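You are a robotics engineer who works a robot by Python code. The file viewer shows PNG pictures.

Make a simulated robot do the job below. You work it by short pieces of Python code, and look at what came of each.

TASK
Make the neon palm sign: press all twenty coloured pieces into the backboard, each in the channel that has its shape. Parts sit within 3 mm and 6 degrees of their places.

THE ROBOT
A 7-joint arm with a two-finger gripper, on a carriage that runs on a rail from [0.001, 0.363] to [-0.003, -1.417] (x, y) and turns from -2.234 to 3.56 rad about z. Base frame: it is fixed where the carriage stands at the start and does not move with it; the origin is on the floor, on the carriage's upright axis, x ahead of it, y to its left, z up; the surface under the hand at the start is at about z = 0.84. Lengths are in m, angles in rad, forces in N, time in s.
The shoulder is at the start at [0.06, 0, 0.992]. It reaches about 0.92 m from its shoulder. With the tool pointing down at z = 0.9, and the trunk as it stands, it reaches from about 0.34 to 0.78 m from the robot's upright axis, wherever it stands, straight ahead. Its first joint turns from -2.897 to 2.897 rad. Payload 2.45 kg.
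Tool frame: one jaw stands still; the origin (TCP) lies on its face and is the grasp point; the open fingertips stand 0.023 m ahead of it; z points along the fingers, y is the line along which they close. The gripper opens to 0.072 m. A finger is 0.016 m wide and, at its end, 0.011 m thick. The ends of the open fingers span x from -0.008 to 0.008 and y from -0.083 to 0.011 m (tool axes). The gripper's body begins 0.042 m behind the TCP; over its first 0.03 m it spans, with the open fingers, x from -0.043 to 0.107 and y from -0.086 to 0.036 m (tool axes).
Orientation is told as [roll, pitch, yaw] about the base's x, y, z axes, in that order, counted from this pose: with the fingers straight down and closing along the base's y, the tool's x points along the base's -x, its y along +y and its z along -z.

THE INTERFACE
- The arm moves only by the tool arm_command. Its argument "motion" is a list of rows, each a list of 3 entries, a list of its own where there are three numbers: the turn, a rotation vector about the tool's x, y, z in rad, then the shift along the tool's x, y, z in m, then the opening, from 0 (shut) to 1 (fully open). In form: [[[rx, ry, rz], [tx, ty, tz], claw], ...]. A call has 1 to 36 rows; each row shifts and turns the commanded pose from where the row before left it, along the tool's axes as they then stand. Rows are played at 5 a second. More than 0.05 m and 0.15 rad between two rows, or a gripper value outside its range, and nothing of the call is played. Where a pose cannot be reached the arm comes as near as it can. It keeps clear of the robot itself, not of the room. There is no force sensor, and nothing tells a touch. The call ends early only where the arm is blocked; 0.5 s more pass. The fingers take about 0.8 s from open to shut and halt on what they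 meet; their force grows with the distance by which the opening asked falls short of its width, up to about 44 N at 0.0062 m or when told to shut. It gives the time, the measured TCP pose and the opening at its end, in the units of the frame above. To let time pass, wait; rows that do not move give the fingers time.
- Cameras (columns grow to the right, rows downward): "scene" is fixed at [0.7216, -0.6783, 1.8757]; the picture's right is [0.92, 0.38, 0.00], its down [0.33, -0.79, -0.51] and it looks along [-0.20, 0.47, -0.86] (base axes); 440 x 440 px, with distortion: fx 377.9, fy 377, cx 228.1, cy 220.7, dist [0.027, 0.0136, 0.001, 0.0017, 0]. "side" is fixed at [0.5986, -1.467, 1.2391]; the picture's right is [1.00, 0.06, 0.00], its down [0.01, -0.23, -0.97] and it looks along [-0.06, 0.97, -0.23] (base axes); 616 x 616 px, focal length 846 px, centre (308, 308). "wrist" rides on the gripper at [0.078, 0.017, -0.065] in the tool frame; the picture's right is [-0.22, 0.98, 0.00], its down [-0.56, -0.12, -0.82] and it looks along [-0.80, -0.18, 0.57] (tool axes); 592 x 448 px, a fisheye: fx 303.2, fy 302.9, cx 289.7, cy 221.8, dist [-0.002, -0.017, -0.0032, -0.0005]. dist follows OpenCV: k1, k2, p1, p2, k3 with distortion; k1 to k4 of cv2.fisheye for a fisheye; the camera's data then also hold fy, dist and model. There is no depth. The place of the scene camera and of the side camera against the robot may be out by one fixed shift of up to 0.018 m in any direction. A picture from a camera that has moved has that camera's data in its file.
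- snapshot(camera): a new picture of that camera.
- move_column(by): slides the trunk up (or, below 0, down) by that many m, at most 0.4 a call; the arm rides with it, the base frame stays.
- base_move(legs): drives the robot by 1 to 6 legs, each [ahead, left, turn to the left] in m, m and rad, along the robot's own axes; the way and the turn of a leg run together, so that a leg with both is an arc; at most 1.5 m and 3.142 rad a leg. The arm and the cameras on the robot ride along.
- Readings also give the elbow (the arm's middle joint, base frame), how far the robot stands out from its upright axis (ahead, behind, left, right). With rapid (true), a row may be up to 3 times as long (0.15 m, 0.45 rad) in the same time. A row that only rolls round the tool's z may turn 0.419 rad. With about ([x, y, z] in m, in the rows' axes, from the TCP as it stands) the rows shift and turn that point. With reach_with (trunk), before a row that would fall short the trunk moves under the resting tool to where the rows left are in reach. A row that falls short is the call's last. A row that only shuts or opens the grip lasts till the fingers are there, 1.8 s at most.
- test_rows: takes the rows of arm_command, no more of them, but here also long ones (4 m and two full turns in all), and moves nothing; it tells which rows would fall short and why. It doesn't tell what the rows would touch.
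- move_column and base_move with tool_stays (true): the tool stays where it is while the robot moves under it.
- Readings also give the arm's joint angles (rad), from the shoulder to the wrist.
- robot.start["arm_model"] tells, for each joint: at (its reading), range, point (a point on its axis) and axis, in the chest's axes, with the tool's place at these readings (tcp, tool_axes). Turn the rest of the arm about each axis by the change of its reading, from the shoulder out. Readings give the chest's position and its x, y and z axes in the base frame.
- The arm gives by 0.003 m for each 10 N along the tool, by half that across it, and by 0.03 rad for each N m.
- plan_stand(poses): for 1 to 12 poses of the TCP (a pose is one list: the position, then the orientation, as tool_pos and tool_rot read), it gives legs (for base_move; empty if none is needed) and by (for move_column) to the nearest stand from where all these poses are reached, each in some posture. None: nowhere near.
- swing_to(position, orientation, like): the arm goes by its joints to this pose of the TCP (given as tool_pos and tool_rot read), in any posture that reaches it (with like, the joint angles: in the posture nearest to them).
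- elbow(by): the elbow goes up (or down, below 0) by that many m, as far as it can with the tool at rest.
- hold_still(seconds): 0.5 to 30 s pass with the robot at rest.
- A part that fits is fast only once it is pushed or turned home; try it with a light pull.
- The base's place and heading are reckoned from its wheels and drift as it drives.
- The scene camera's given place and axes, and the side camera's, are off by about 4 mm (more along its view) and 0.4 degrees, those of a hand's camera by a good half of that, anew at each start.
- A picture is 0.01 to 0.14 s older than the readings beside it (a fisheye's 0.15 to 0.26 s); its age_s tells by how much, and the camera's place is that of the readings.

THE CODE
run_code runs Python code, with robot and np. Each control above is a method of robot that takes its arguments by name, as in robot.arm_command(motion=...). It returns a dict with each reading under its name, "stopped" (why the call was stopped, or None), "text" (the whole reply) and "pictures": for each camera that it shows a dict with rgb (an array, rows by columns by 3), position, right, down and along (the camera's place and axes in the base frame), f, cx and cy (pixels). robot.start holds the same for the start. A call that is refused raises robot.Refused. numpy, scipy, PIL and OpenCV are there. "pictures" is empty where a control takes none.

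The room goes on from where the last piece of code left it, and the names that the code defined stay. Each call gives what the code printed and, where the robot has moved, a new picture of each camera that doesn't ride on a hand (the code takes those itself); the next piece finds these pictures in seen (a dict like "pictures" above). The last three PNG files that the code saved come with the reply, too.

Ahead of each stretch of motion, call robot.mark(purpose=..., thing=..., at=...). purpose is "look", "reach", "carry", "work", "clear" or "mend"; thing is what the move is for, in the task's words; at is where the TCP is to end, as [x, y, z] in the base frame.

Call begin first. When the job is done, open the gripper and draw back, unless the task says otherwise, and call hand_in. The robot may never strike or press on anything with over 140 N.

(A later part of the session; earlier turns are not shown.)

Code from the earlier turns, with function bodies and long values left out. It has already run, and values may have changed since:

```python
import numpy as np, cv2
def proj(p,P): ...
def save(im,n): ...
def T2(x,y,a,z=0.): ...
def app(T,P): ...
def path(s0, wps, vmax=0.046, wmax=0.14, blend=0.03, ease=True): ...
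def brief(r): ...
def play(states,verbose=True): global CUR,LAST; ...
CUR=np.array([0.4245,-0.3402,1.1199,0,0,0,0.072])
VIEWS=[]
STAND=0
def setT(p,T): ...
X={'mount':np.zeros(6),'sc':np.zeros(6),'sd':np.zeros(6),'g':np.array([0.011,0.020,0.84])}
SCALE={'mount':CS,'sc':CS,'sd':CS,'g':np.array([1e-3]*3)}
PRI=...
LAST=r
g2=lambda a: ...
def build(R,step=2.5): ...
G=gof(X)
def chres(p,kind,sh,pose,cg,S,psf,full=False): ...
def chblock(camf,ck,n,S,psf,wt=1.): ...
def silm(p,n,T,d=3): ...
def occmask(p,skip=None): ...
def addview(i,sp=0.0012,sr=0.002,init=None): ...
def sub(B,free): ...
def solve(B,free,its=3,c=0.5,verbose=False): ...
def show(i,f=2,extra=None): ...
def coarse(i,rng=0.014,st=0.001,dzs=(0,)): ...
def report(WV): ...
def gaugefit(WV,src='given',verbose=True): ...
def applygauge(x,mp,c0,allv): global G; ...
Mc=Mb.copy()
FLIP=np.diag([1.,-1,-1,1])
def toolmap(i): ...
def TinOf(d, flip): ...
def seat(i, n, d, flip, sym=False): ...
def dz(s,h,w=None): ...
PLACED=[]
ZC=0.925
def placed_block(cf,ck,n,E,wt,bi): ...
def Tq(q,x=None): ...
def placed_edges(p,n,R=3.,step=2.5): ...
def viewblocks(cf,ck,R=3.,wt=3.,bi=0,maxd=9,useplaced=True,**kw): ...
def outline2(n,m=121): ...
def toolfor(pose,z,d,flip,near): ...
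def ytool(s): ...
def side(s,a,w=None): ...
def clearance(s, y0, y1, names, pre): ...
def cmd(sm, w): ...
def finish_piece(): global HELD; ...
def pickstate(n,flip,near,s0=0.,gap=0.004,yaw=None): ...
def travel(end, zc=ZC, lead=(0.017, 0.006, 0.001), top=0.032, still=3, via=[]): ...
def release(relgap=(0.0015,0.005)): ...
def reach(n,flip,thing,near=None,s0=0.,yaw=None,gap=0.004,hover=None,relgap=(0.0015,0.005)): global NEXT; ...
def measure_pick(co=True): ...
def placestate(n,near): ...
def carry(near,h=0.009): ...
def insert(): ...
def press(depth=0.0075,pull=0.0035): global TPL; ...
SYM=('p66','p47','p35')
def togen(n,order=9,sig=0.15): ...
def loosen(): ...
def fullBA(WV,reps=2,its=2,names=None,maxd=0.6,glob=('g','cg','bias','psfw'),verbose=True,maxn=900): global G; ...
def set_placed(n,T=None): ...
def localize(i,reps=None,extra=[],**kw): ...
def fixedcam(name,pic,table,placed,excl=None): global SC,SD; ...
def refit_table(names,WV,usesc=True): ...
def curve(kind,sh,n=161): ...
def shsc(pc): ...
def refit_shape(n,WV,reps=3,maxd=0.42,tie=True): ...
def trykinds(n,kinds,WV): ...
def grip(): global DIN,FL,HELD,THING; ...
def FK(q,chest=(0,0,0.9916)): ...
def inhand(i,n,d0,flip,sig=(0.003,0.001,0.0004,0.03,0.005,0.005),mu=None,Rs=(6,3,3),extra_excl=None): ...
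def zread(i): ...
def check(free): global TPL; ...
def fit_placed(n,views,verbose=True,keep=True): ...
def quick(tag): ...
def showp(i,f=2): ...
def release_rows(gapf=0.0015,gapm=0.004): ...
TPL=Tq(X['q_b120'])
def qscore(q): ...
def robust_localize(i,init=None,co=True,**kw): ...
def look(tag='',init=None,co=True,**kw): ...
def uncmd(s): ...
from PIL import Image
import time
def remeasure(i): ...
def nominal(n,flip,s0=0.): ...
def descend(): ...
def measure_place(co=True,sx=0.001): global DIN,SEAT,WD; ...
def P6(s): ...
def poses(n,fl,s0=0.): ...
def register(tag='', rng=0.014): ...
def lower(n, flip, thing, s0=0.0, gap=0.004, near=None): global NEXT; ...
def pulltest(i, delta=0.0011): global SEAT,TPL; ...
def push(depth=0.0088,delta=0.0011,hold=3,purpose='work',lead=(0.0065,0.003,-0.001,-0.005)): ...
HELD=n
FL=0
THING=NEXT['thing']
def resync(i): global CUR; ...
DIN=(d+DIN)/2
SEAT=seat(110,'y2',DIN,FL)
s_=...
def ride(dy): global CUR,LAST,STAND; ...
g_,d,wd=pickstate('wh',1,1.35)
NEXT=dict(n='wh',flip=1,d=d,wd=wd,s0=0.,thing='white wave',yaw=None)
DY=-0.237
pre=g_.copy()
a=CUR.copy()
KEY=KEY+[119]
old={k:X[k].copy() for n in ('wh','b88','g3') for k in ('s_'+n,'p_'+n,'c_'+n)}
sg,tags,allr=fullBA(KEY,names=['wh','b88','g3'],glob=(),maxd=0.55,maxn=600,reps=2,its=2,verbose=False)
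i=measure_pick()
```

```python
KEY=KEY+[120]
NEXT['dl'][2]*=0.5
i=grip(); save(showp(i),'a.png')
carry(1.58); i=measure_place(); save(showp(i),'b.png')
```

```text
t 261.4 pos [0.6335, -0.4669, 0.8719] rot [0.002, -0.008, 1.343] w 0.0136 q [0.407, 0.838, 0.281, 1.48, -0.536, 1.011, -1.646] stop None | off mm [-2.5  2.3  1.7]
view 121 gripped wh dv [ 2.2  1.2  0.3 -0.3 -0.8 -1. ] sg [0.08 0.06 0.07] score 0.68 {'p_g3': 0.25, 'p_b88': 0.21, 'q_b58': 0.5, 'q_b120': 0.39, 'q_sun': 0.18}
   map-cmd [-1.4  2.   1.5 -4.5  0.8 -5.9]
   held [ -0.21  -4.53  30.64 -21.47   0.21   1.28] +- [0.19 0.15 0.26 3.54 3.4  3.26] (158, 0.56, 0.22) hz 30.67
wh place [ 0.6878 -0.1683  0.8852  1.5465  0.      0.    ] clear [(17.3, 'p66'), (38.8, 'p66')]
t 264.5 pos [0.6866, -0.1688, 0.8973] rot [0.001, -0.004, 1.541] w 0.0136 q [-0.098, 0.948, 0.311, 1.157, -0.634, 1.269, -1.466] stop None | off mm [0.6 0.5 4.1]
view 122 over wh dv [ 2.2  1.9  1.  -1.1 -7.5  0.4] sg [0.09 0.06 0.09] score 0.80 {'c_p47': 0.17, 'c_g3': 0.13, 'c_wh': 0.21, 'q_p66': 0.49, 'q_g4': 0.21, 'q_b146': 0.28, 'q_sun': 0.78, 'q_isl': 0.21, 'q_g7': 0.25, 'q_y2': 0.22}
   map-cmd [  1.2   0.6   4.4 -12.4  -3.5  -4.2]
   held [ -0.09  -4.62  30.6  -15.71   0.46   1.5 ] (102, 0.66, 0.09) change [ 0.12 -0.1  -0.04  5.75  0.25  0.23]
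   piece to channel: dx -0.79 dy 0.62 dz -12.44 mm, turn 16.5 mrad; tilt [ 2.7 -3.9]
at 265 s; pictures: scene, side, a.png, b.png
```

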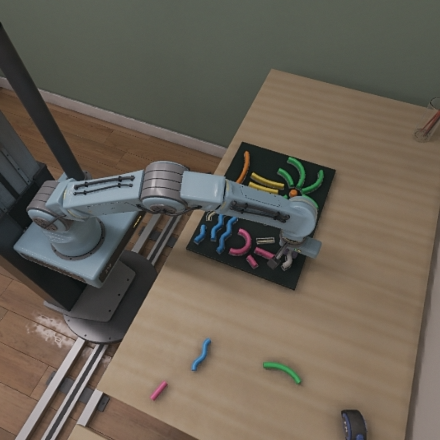

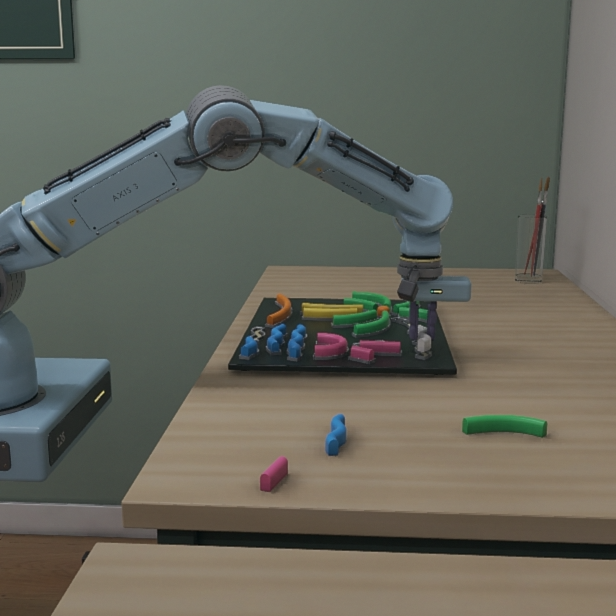

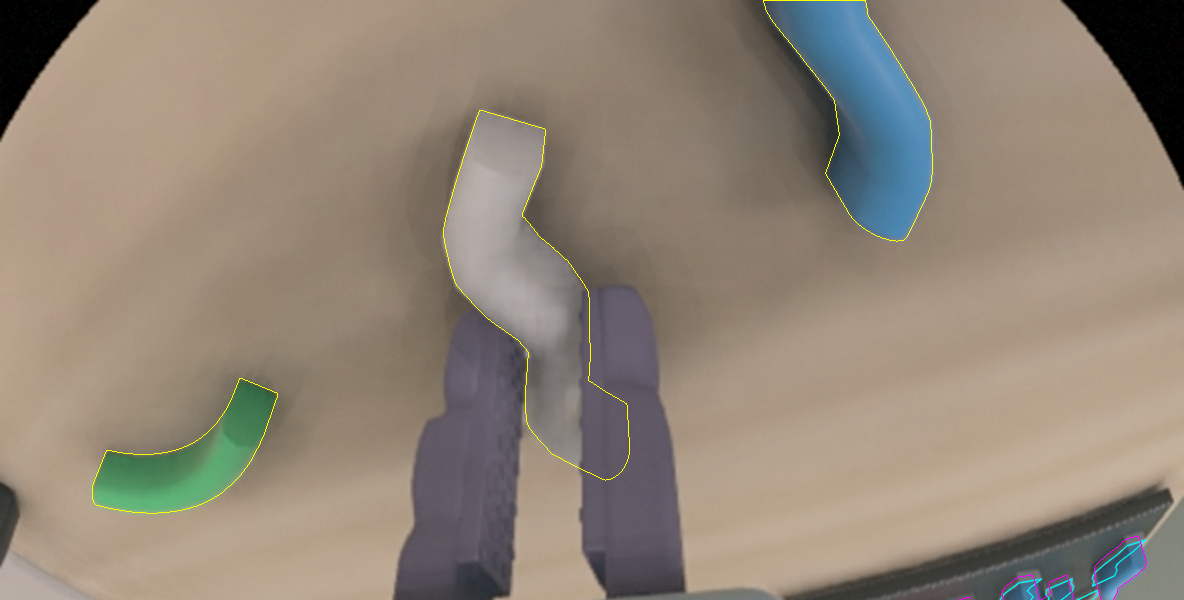

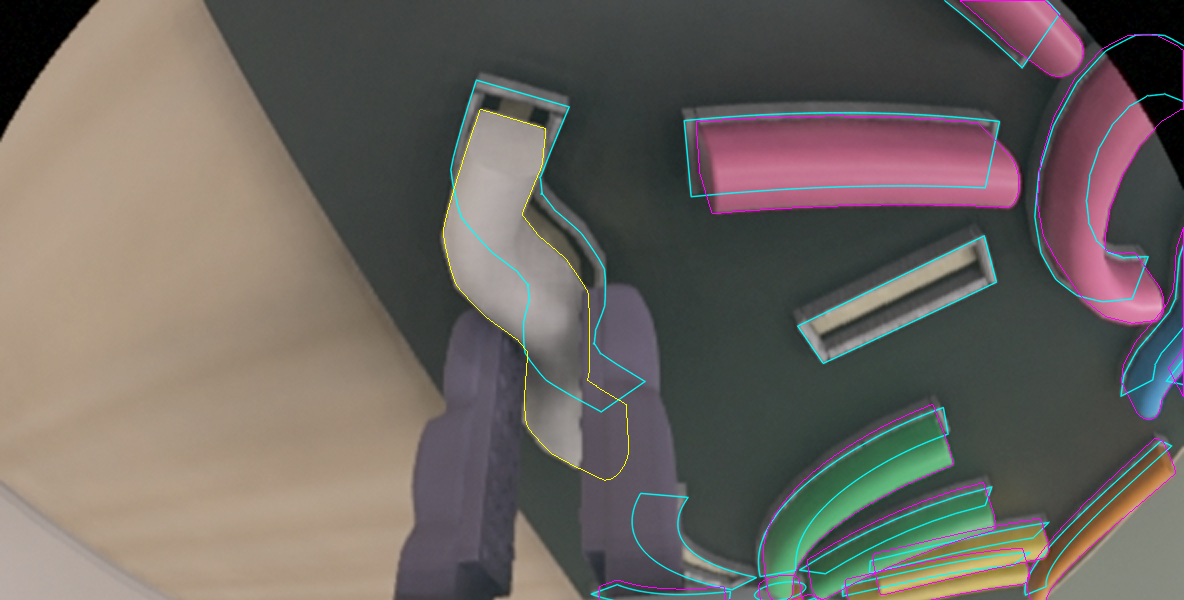

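```python
SEAT[3]=CUR[3]+0.85*(SEAT[3]-CUR[3]); h=0.008
play([dz(SEAT,0.0095),dz(SEAT,h),dz(SEAT,h),dz(SEAT,h)])
i=measure_place(); save(showp(i),'b.png'); print(zread(i)*1000, LAST['chest position'])
```

```text
t 265.4 pos [0.686, -0.1671, 0.8911] rot [-0.001, -0.003, 1.553] w 0.0136 q [-0.098, 0.951, 0.312, 1.166, -0.634, 1.253, -1.47] stop None | off mm [0.8 1.6 2.3]
view 123 over wh dv [ 1.9  1.4  0.3 -1.6 -5.1  0.8] sg [0.09 0.07 0.09] score 0.80 {'c_p47': 0.17, 'c_g3': 0.09, 'c_wh': 0.2, 'q_p66': 0.45, 'q_g4': 0.17, 'q_b146': 0.25, 'q_sun': 0.88, 'q_isl': 0.28, 'q_y2': 0.19}
   map-cmd [  0.6   1.    3.8 -12.5  -4.   -4.3]
   held [ -0.06  -4.59  30.6  -18.69   0.47   1.42] (84, 0.96, 0.24) change [ 0.06  0.01 -0.01 -1.25  0.09 -0.02]
   piece to channel: dx 0.56 dy -0.31 dz -7.39 mm, turn 1.7 mrad; tilt [ 2.8 -4.5]
[2.67357772 2.30562504 2.6129569 ] [-0.0012, -0.3348, 0.9915]
at 265 s; pictures: scene, side, b.png
```

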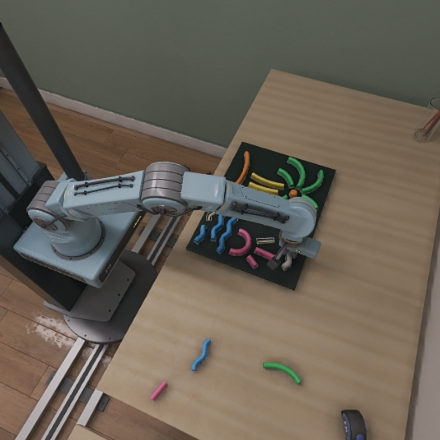

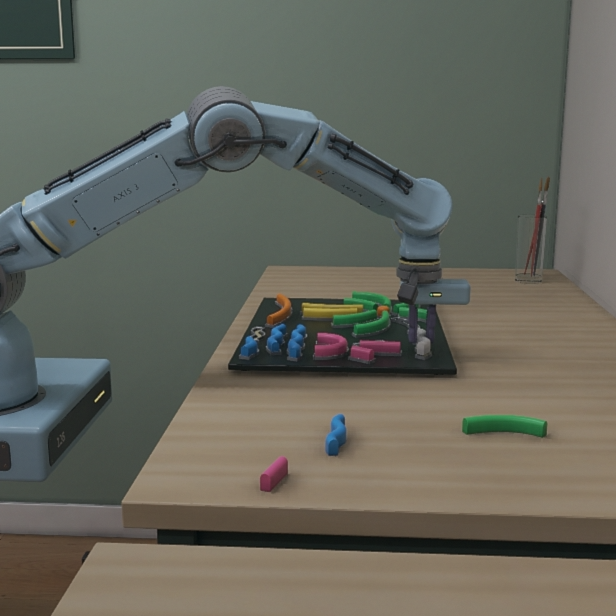

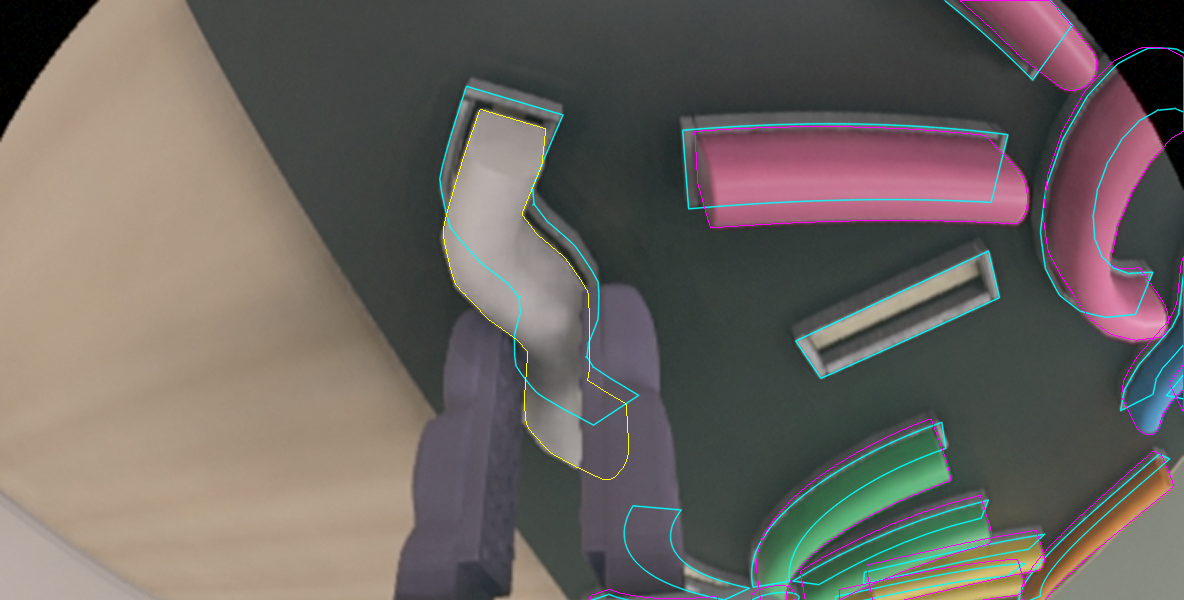

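```python
s_='''
def pulltest(i,free):
    # the pull is reckoned from the height seen in the picture and the arm's free offset, so that it stays light
    global SEAT,TPL
    seat(i,HELD,DIN,FL,sym=HELD in SYM); T0=toolmap(i)@TinOf(DIN,FL); h0=T0[2,3]-X['cg'][0]; z0=zread(i)+CUR[2]
    if h0>0.0016: print('   NOT DOWN',h0); return i,False
    S=SEAT.copy(); S[2]=toolmap(i)[2,3]; delta=min(0.0011,0.0021-free)
    play([dz(S,delta+h) for h in [-0.005,-0.0016,0,0,0,0]]); SEAT=dz(S,delta-0.0018)
    j=look('pull '+HELD,init=X['v%d'%i],co=False); TPL=toolmap(j)@TinOf(DIN,FL)
    mv=TPL[:3,3]-T0[:3,3]; rr=zread(j)+CUR[2]-z0; ok=mv[2]<0.0005 and rr.mean()<0.0011
    print('   FAST' if ok else '   NOT FAST?','free %.1f delta %.1f depth %.2f'%(free*1000,delta*1000,h0*1000),'moved',(mv*1000).round(2),'read rise',(rr*1000).round(1)); return j,ok
def push(depth=0.0085,hold=3,purpose='work',lead=(0.0065,0.003,-0.001,-0.005)):
    global FREE
    S=SEAT; robot.mark(purpose=purpose,thing=THING,at=S[:3].tolist())
    FREE=X['cg'][0]+DIN[2]-S[2]; low=-depth+0.5*min(0,FREE-0.0008)
    play([dz(S,h) for h in list(lead)+[low]*hold])
    return pulltest(look('press '+HELD,co=True),FREE)
'''
open('lib33.py','w').write(s_); exec(s_)
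SEAT[:2]=CUR[:2]+0.8*(SEAT[:2]-CUR[:2])
i,ok=push(lead=(0.0055,0.0025,-0.001,-0.005)); save(showp(i),'a.png')
for n in ('p66','sun','p35','y2'): fit_placed(n,[122,123,i],keep=False)
```

```text
t 266.9 pos [0.6863, -0.168, 0.8852] rot [-0.005, -0.007, 1.552] w 0.0136 q [-0.096, 0.96, 0.312, 1.169, -0.63, 1.232, -1.461] stop None | off mm [ 0.7  1.  12.3]
view 124 press wh dv [ 2.6  0.5 -0.3 -1.3 -6.8 -0.6] sg [0.1  0.07 0.1 ] score 0.88 {'c_p47': 0.17, 'c_wh': 0.23, 'q_p66': 0.43, 'q_g4': 0.17, 'q_b146': 0.3, 'q_sun': 0.95, 'q_isl': 0.21, 'q_y2': 0.19}
   map-cmd [  0.5   0.6  13.1 -14.4  -8.4  -6.3]
   piece to channel: dx 0.11 dy 0.22 dz -0.86 mm, turn 1.9 mrad; tilt [ 4.7 -9. ]
t 268.2 pos [0.6863, -0.1679, 0.8854] rot [0.002, -0.005, 1.551] w 0.0136 q [-0.096, 0.958, 0.312, 1.171, -0.63, 1.239, -1.463] stop None | off mm [0.7 1.1 1.1]
view 125 pull wh dv [ 2.5  1.8 -0.4 -1.8 -5.8  0.8] sg [0.09 0.06 0.1 ] score 0.80 {'c_p47': 0.17, 'c_wh': 0.23, 'q_p66': 0.42, 'q_g4': 0.18, 'q_b146': 0.29, 'q_sun': 0.95, 'q_isl': 0.07, 'q_g7': 0.24, 'q_y2': 0.2}
   map-cmd [  0.5   0.7   1.9 -14.6  -4.6  -5.2]
   FAST free 3.8 delta -1.7 depth 0.86 moved [-0.1   0.07  0.16] read rise [-1.   0.2 -0.2]
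   seated p66 off [-0.07 -0.23 -7.38  0.8  -0.1 ] +- [0.2  0.18 5.49 0.24 7.41] bias [0.24] [(123, 0.27), (126, 0.17), (126, 0.12)]
   seated sun off [-0.3  -0.24 -3.93  0.57  3.48] +- [0.2  0.15 2.55 0.19 3.78] bias [0.26] [(59, 0.1), (59, 0.15), (45, 0.11)]
   seated y2 off [-0.06 -0.15 -9.35  0.73 -2.37] +- [ 0.33  0.66 10.73  0.25  3.55] bias [0.04] [(61, 0.13), (60, 0.11), (56, 0.13)]
at 268 s; pictures: scene, side, a.png
```

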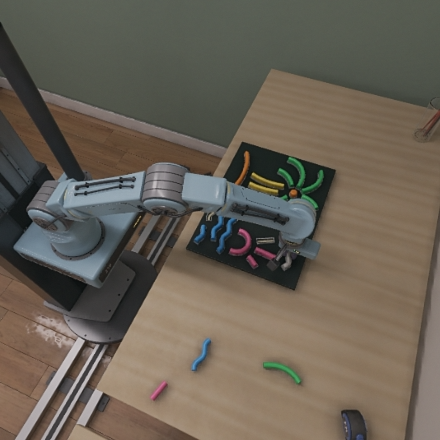

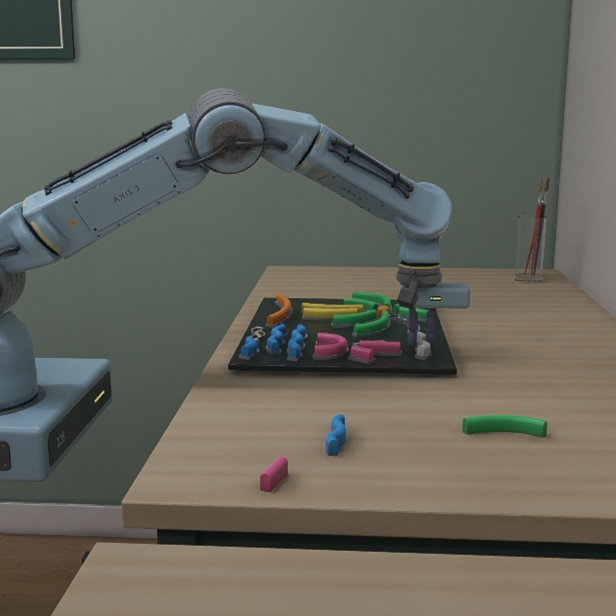

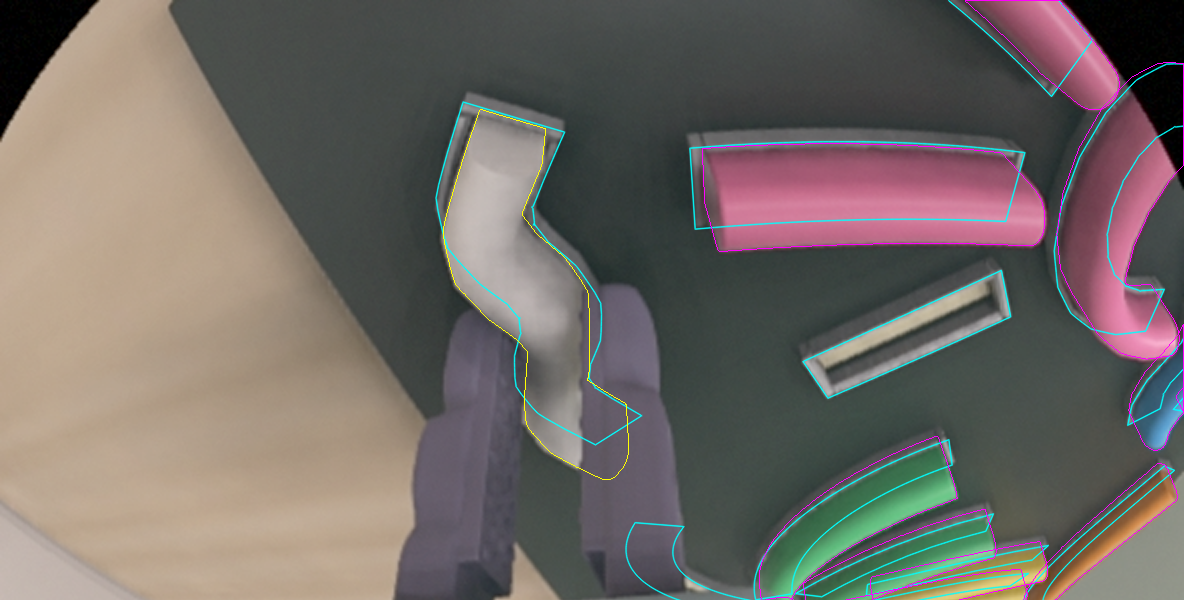

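```python
KEY=KEY+[123]; OFF=np.array([0.0002,0.0012,0.0015])
reach('p47',0,'pink ray',near=1.27)
i=measure_pick(); save(showp(i),'a.png')
```

```text
p47 pick [ 0.5055 -0.6311  0.8715  1.2708  0.      0.    ] clear [(85.1, 'b88'), (77.2, 'b88')]
t 273.5 pos [0.4985, -0.6286, 0.8699] rot [0.009, -0.007, 1.266] w 0.0214 q [0.768, 0.721, 0.248, 1.735, -0.463, 0.843, -1.876] stop None | off mm [-1.7  2.3 -0.1]
view 126 at p47 dv [ 2.  -0.6  0.2  0.4 -2.8  4.1] sg [0.11 0.08 0.19] score 0.57 {'p_p47': 0.35, 'p_b88': 0.16}
   map-cmd [ -1.4   3.2   0.8 -12.1   9.7  -5.1]
   in tool: map [  1.5 -11.1  29.8 -12.1   9.6   5.1] seen [  1.4 -11.   29.8 -19.7   9.4   5.7] (130, 0.27, -0.08) wanted [-0.  -4.7 30.6  0.   0.   0. ]
   shift [ 5.3 -3.1  0.7 19.7  0.   0. ]
at 274 s; pictures: scene, side, a.png
```

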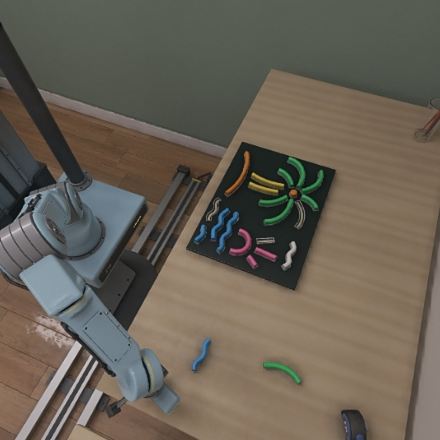

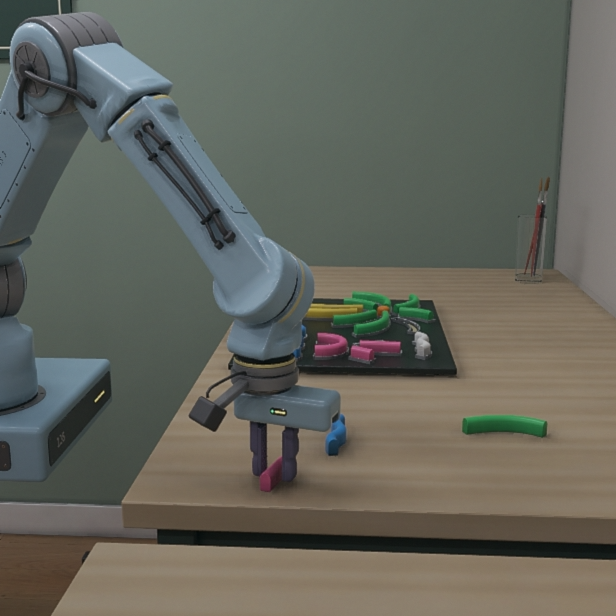

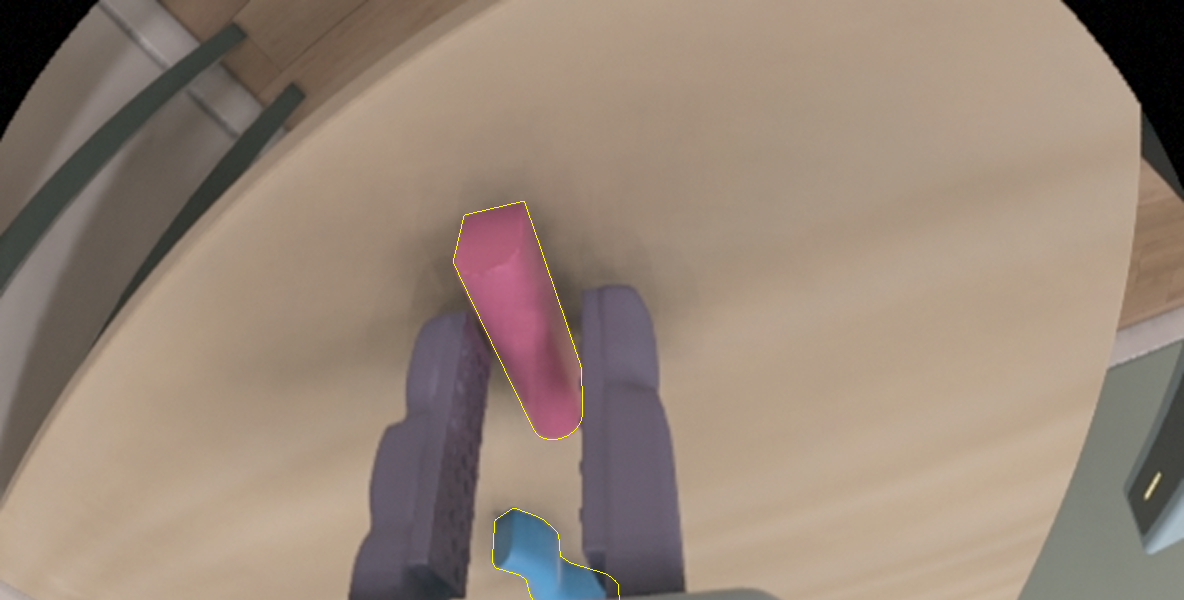

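```python
i=grip(); save(showp(i),'a.png')
carry(0.45); i=measure_place(); save(showp(i),'b.png')
```

```text
t 274.6 pos [0.5027, -0.6307, 0.8713] rot [0.008, -0.007, 1.284] w 0.0106 q [0.771, 0.728, 0.253, 1.716, -0.469, 0.862, -1.899] stop None | off mm [-2.2  3.1  0.5]
view 127 gripped p47 dv [ 2.  -0.6  0.2  0.4 -2.8  4.1] sg [1000. 1000. 1000.] score 9.00 {}
   map-cmd [ -3.1   2.2   0.5 -13.3  10.8  -6. ]
   held [ 0.76 -4.45 30.34 -8.6   0.44  0.  ] +- [0.24 0.11 0.26 3.97 3.9  3.55] (87, 0.26, -0.4) hz 30.32
p47 place [ 0.6117 -0.1408  0.8849  0.4456  0.      0.    ] clear [(37.9, 'g5'), (13.4, 'p66')]
t 278.5 pos [0.6115, -0.141, 0.8975] rot [0.005, 0.001, 0.436] w 0.0106 q [-0.281, 0.773, 0.075, 1.489, -0.339, 1.03, -0.33] stop None | off mm [1.2 0.8 5.1]
view 128 over p47 dv [-1.1 -1.1 -0.1 -5.1  5.4 -2.6] sg [0.1  0.08 0.08] score 1.09 {'c_p47': 0.17, 'c_g3': 0.17, 'q_p66': 0.33, 'q_dot': 0.6, 'q_p35': 0.57, 'q_g4': 0.34, 'q_g1': 0.23, 'q_sun': 1.91, 'q_g5': 0.49, 'q_g6': 0.16, 'q_y2': 0.15, 'q_g2': 0.32, 'q_wh': 0.56}
   map-cmd [ 0.2  0.9  4.6 -3.9  2.4 -3.3]
   held [  0.86  -4.09  30.35 -26.44   0.79  -0.  ] (74, 0.27, -0.26) change [  0.1    0.36   0.02 -17.84   0.35  -0.  ]
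   piece to channel: dx 0.14 dy 0.01 dz -12.08 mm, turn -8.6 mrad; tilt [-3.3 -1.6]
at 279 s; pictures: scene, side, a.png, b.png
```

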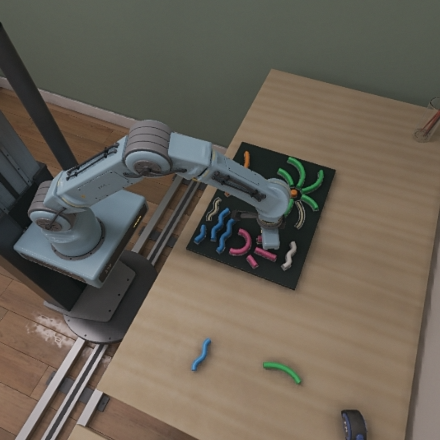

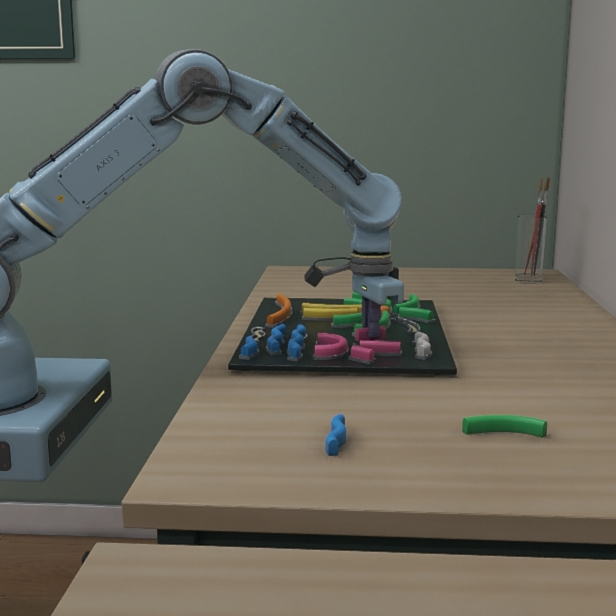

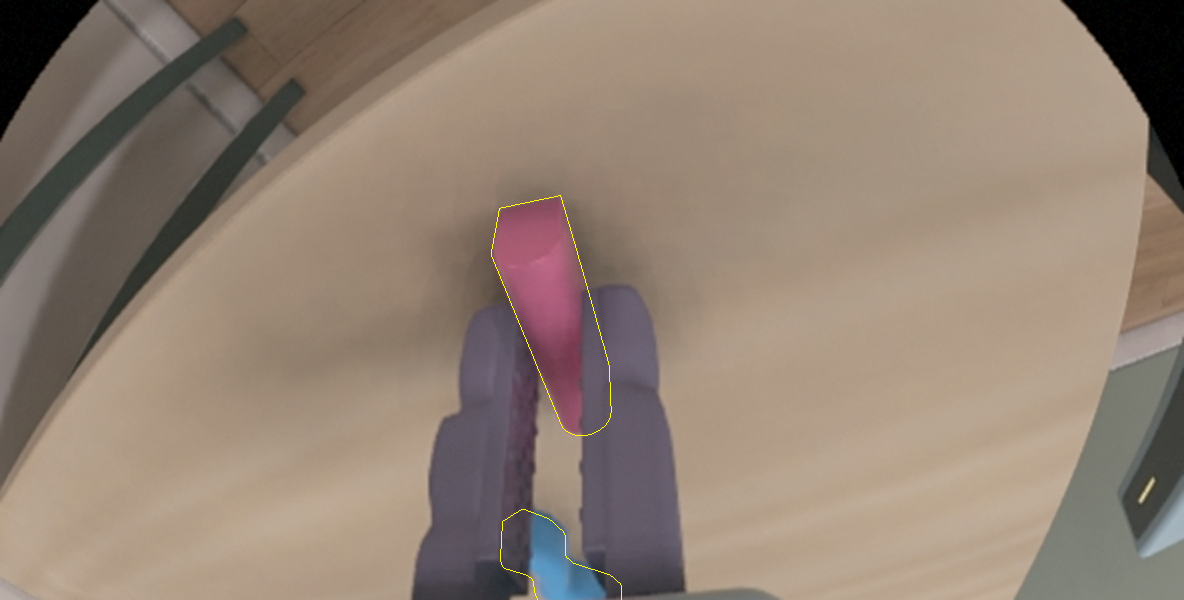

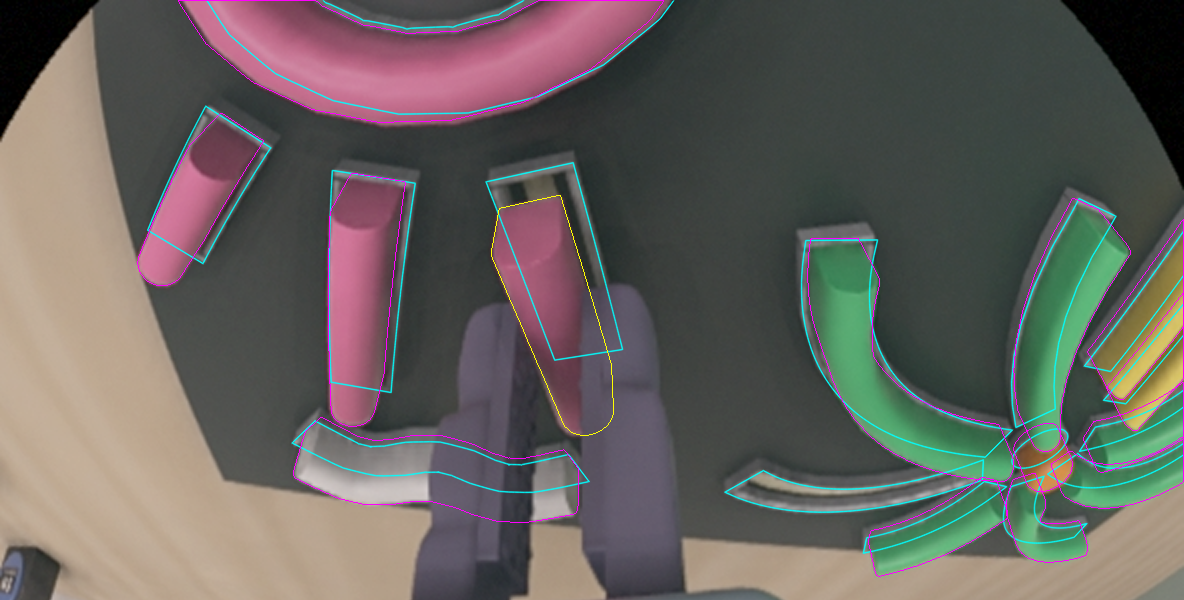

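```python
print((X['q_sun'][:3]-X['c_sun'])*1000)
q=fit_placed('sun',[105,119,122,123,128]); PRI['q_sun']=(q.copy(),PRI['q_sun'][1])
sg,q_=robust_localize(128,init=X['v128'].copy(),co=False); print(q_,X['v128']*1000)
for k,v in enumerate(VIEWS):
    if v['tag'] in('over p35','low p66'): print(k,v['tag'],v['Tin'][:3,3]*1000,v['Tin'][1,0]*1000)
mu=DIN.copy(); mu[1]=-0.0046; mu[3]=-0.003
ds=[inhand(k,'p47',mu,FL,sig=(0.001,0.0003,0.0002,0.004,0.003,0.003))[0] for k in (127,128)]; print(np.round(np.array(ds)*1000,2))
DIN=np.mean(ds,0); VIEWS[128]['Tin']=TinOf(DIN,FL); SEAT=seat(128,'p47',DIN,FL,sym=True)
```

```text
[-0.51160209 -0.66701571  0.54086743]
   seated sun off [-0.09  0.18  0.78  0.73 -3.87] +- [0.05 0.13 3.54 0.12 3.34] bias [0.02] [(33, 0.14), (56, 0.36), (60, 0.36), (60, 0.37), (165, 0.25)]
{'c_p47': 0.18, 'c_g3': 0.17, 'q_p66': 0.37, 'q_dot': 0.6, 'q_p35': 0.41, 'q_g4': 0.31, 'q_g1': 0.22, 'q_sun': 0.23, 'q_g5': 0.48, 'q_g6': 0.16, 'q_y2': 0.17, 'q_g2': 0.34, 'q_wh': 0.38} [-1.11936438 -1.21278258 -0.13837434 -5.36488449  5.37056319 -2.62106096]
8 low p66 [ 0.5 -4.6 28.4] -6.001138975542521
19 over p35 [ 0.78735641 -4.66467322 29.96120608] -16.505962324608667
[[ 0.8  -4.51 30.37 -4.84  0.93  0.29]
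 [ 0.8  -4.54 30.35 -3.18  0.85  0.06]]
   piece to channel: dx 0.04 dy 0.33 dz -12.07 mm, turn 8.5 mrad; tilt [-3.4 -1.4]
at 279 s; pictures: none, as the robot has not moved
```

```python
SEAT[2]+=0.0005
i,ok=push(lead=(0.0085,0.0055,0.002,-0.001,-0.005),depth=0.009); save(showp(i),'a.png')
for n in ('wh','g5','g6','g2','dot'): fit_placed(n,[128,i],keep=False)
```

```text
t 280.2 pos [0.6116, -0.14, 0.8864] rot [0.0, -0.014, 0.443] w 0.0106 q [-0.283, 0.787, 0.075, 1.499, -0.332, 0.986, -0.318] stop None | off mm [ 1.3  1.4 14.5]
view 129 press p47 dv [ 1.2 -1.2 -0.8 -3.4 -3.1  1.1] sg [0.07 0.06 0.07] score 0.79 {'c_p47': 0.23, 'c_g3': 0.18, 'q_p66': 0.31, 'q_dot': 0.71, 'q_p35': 0.36, 'q_g4': 0.17, 'q_g1': 0.18, 'q_sun': 0.18, 'q_g5': 0.57, 'q_g6': 0.27, 'q_y2': 0.32, 'q_g2': 0.27, 'q_wh': 0.4}
   map-cmd [  0.3   1.   15.6 -13.6  -1.5 -17.2]
   piece to channel: dx -0.56 dy -0.23 dz -2.51 mm, turn 9.7 mrad; tilt [-17.    2.5]
   NOT DOWN 0.0025142976494068048
   seated wh off [-0.18  0.22 -2.34  0.54 -2.98] +- [ 0.7   0.3  12.87  0.36  6.48] bias [0.13] [(50, 0.41), (64, 0.3)]
   seated g5 off [-0.31 -0.26  5.13  0.67  2.82] +- [0.41 0.5  2.64 0.43 3.82] bias [0.28] [(89, 0.31), (65, 0.39)]
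   seated g6 off [-0.5   0.57 -5.64  0.5  -2.31] +- [ 0.62  0.59 15.59  0.34  6.76] bias [0.18] [(47, 0.13), (49, 0.11)]
   seated g2 off [-0.11  0.36 -2.46  0.47  4.22] +- [0.38 0.58 6.35 0.29 4.65] bias [0.17] [(40, 0.27), (34, 0.14)]
   seated dot off [-0.04  0.02  0.    0.65  0.  ] +- [0.47 0.86 0.   0.43 0.  ] bias [0.2] [(25, 0.13), (28, 0.11)]
at 280 s; pictures: scene, side, a.png
```

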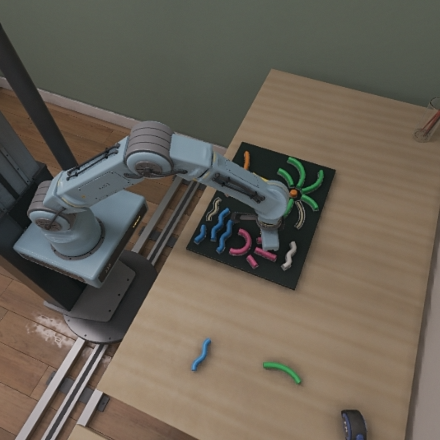

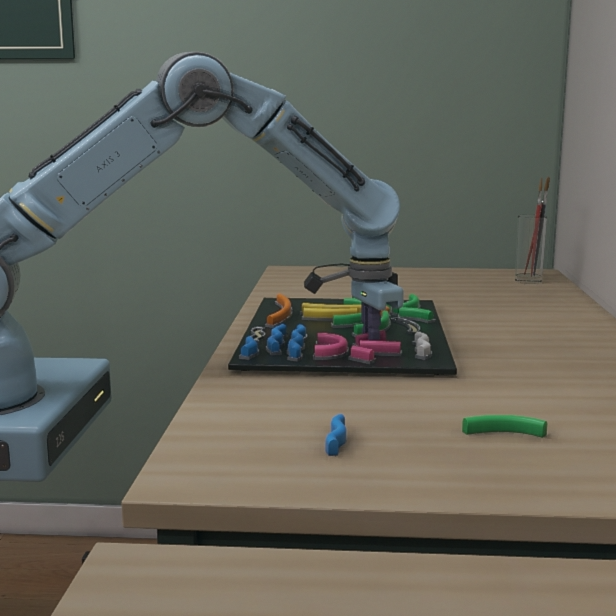

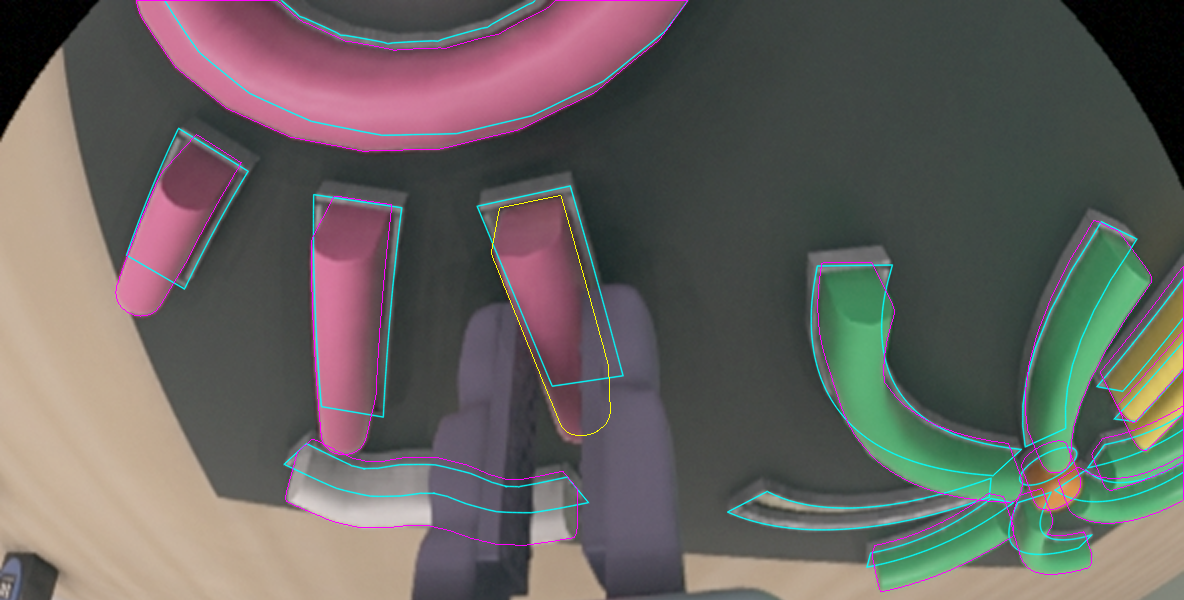

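```python
d,sg,q,E=inhand(129,'p47',DIN,FL,sig=(0.002,0.0004,0.002,0.008,0.005,0.15),Rs=(8,6,4,3,3)); print((d*1000).round(2),(sg*1000).round(2),q)
Tp=toolmap(129)@TinOf(d,FL); Ci=np.linalg.inv(T2(*X['c_p47'],X['cg'][0])); L=X['s_p47'][0]
print('ends in channel frame',(app(Ci@Tp,np.array([[-L/2,0,0],[L/2,0,0]]))*1000).round(2),'L/2',L*500)
VIEWS[129]['Tin']=TinOf(d,FL)
im=show(129,f=5); save(im[400:1250,1000:1750],'a.png')
im=show(128,f=5); save(im[350:1200,1000:1750],'b.png')
for k in (126,127,128):
    dd,sg,q,E=inhand(k,'p47',DIN if k>126 else np.array([0.0014,-0.011,0.0298,-0.0197,0.0094,0.0057]),FL,sig=(0.002,0.001,0.002,0.008,0.005,0.02)); print(k,(dd*1000).round(2),(sg*1000).round(2),q)
```

```text
[ 0.24 -4.52 31.05 -6.47  1.11 -4.68] [0.79 0.29 0.98 4.61 4.88 8.04] (40, 0.43, -0.33)
ends in channel frame [[ 25.13  -0.22   2.36]
 [-22.78   0.13   1.32]] L/2 23.95992749919128
126 [  1.52 -10.95  29.69 -19.02   8.59  13.33] [0.35 0.15 0.41 3.44 4.77 5.07] (130, 0.26, -0.07)
127 [ 0.62 -4.52 30.58 -7.13  1.58  1.61] [0.39 0.16 0.5  3.68 4.77 5.89] (89, 0.26, -0.34)
128 [ 0.74 -4.5  30.79 -7.8   1.15 12.89] [0.49 0.19 0.66 5.41 4.86 6.09] (71, 0.56, -0.13)
at 280 s; pictures: a.png, b.png
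```

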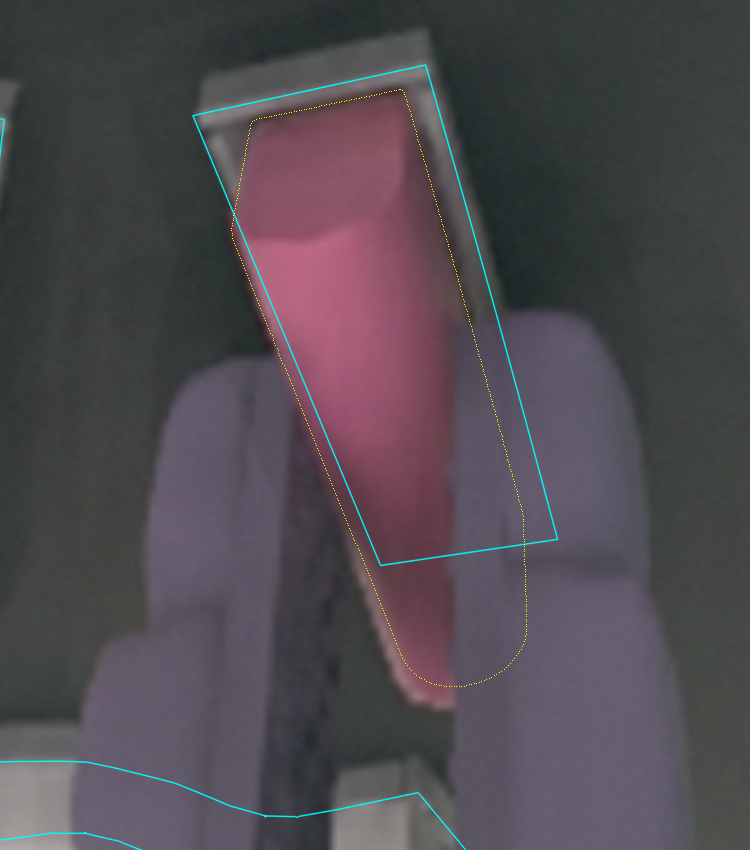

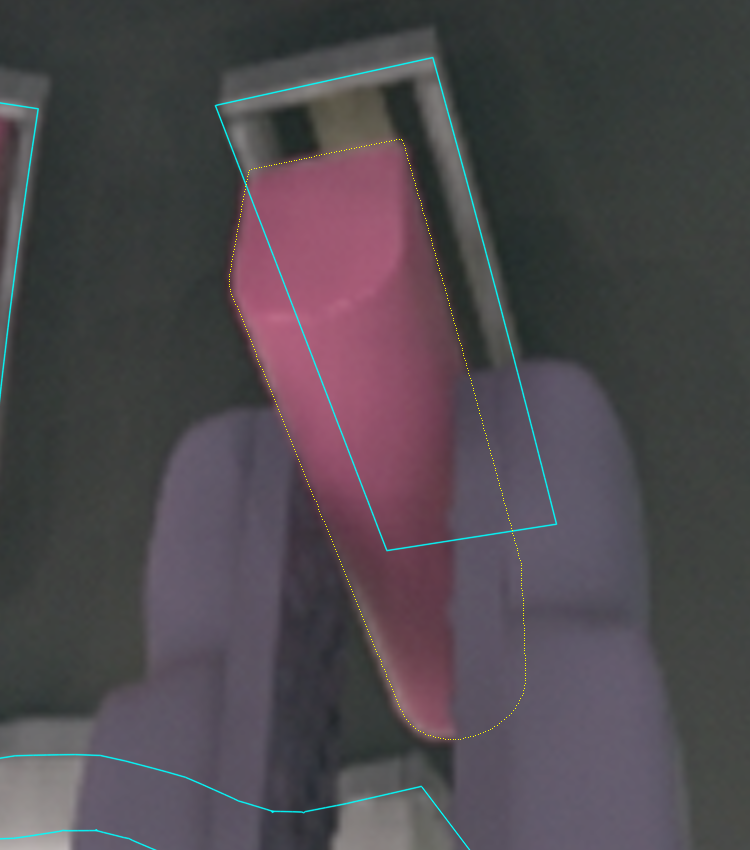

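```python
for pit in (-0.12,-0.08,0.08):
    d0=DIN.copy(); d0[5]=pit; d0[0]+=0.018*np.sin(pit)
    d,sg,q,E=inhand(129,'p47',d0,FL,sig=(0.003,0.0004,0.001,0.008,0.005,0.15),Rs=(5,4,3,3)); print(pit,(d*1000).round(2),(sg*1000).round(2),q)
    Tp=toolmap(129)@TinOf(d,FL); print('   ends',(app(Ci@Tp,np.array([[-L/2,0,0],[L/2,0,0]]))*1000).round(2).tolist())
# by hand: crown of each end face, read from the enlarged pictures
pc=setT(VIEWS[129],FLIP@Mc)
def mdl(d): return proj(pc,app(FLIP@TinOf(d,FL),np.array([[-L/2,0,G['H']],[L/2,0,G['H']]])))
print('model crowns',mdl(DIN).round(1))
a=cv2.resize(g2(VIEWS[128]['rgb'])[85:235,235:320],None,fx=7,fy=7,interpolation=cv2.INTER_CUBIC); b=cv2.resize(g2(VIEWS[129]['rgb'])[85:235,235:320],None,fx=7,fy=7,interpolation=cv2.INTER_CUBIC)
save(np.hstack([a,b]),'a.png')
p=robot.snapshot(camera='side')['pictures']['side']
im=p['rgb'][305:370,335:415]; Image.fromarray(cv2.resize(im,None,fx=12,fy=12,interpolation=cv2.INTER_CUBIC)).save('b.png')
```

```text
-0.12 [ -0.28  -4.55  30.68  -7.8    1.45 -34.29] [ 0.59  0.23  0.76  5.56  4.92 11.15] (44, 0.65, -0.27)
   ends [[25.61, -0.22, 3.45], [-22.24, 0.06, 0.99]]
-0.08 [ -0.26  -4.54  30.47  -8.94   1.54 -43.85] [0.6  0.24 0.73 5.58 4.88 8.2 ] (42, 0.63, -0.32)
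   ends [[25.58, -0.17, 3.89], [-22.25, 0.05, 0.96]]
0.08 [ 1.07 -4.41 30.66 -0.52  1.55 25.98] [0.68 0.24 0.77 4.89 4.92 9.61] (41, 0.54, -0.38)
   ends [[24.29, -0.24, 2.01], [-23.62, 0.4, 2.43]]
model crowns [[291.9 217.2]
 [260.8 132. ]]
at 280 s; pictures: a.png, b.png
```

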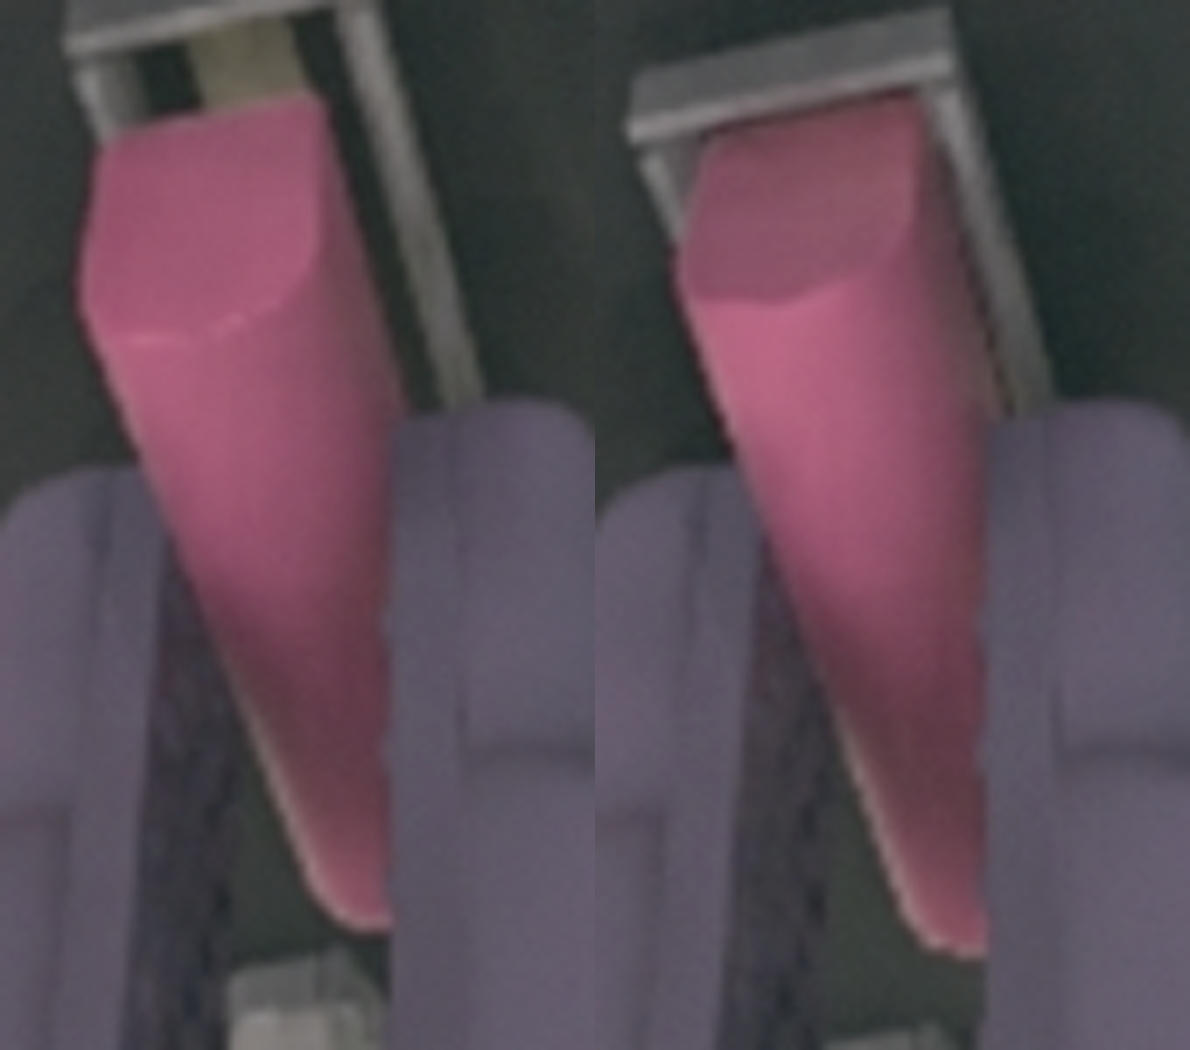

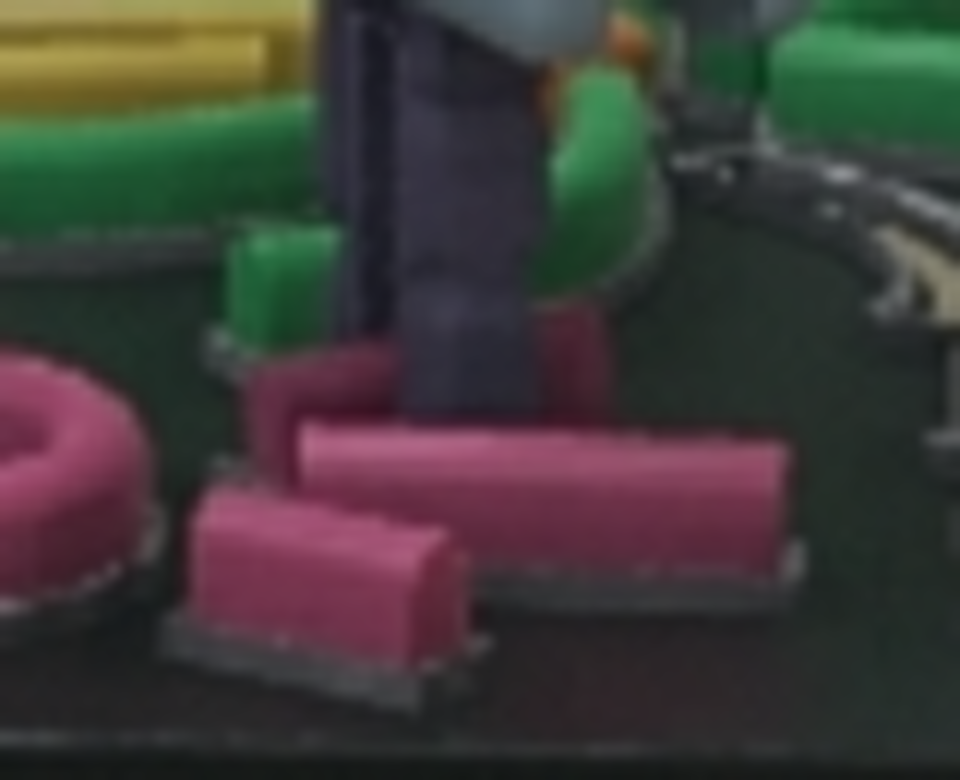

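```python
ax=np.array([np.cos(X['c_p47'][2]),np.sin(X['c_p47'][2])])
S0=SEAT.copy(); S1=S0.copy(); S1[:2]-=0.0013*ax; SEAT=S1
robot.mark(purpose='mend',thing=THING,at=S1[:3].tolist())
play([dz(S0,-0.002),dz(S0,0.003),dz(S1,0.0036),dz(S1,0.003),dz(S1,0),dz(S1,-0.004)]+[dz(S1,-0.009)]*3)
i=look('press p47',co=True)
for pit in (-0.04,0.):
    d0=DIN.copy(); d0[5]=pit; d0[0]+=0.018*np.sin(pit)
    d,sg,q,E=inhand(i,'p47',d0,FL,sig=(0.003,0.0004,0.001,0.008,0.005,0.15),Rs=(5,4,3,3)); print(pit,(d*1000).round(2),(sg*1000).round(2),q)
    Tp=toolmap(i)@TinOf(d,FL); print('   ends',(app(Ci@Tp,np.array([[-L/2,0,0],[L/2,0,0]]))*1000).round(2).tolist())
print('tcp over floor',(toolmap(i)[2,3]-X['cg'][0])*1000)
c=cv2.resize(g2(VIEWS[i]['rgb'])[85:235,235:320],None,fx=7,fy=7,interpolation=cv2.INTER_CUBIC)
save(np.hstack([a,b,c]),'a.png')
p=robot.snapshot(camera='side')['pictures']['side']
im=p['rgb'][305:370,335:415]; Image.fromarray(cv2.resize(im,None,fx=12,fy=12,interpolation=cv2.INTER_CUBIC)).save('b.png')
```

```text
t 282.1 pos [0.6102, -0.14, 0.8846] rot [0.001, 0.003, 0.445] w 0.0106 q [-0.284, 0.792, 0.073, 1.496, -0.337, 1.005, -0.325] stop None | off mm [ 1.1  2.  12.7]
view 130 press p47 dv [ 2.1 -1.1 -0.9 -2.8 -1.8  1.2] sg [0.08 0.06 0.07] score 0.86 {'c_p47': 0.21, 'c_g3': 0.18, 'q_p66': 0.34, 'q_dot': 0.67, 'q_p35': 0.35, 'q_g4': 0.24, 'q_g1': 0.54, 'q_sun': 0.17, 'q_g5': 0.6, 'q_g6': 0.17, 'q_g2': 0.32, 'q_wh': 0.67}
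   map-cmd [  0.2   1.7  14.2 -12.   -0.4  -0.6]
-0.04 [-0.69 -4.73 30.44 -7.9   1.5  -9.25] [ 0.44  0.2   0.63  6.1   4.85 12.04] (51, 0.75, -0.44)
   ends [[24.49, 0.26, 1.29], [-23.43, 0.46, 0.82]]
0.0 [-0.28 -4.63 30.47 -6.55  1.56 18.19] [0.49 0.23 0.71 5.26 4.89 8.89] (48, 0.74, -0.47)
   ends [[24.08, 0.33, 0.6], [-23.83, 0.6, 1.44]]
tcp over floor 31.48855159503572
at 282 s; pictures: scene, side, a.png, b.png
```

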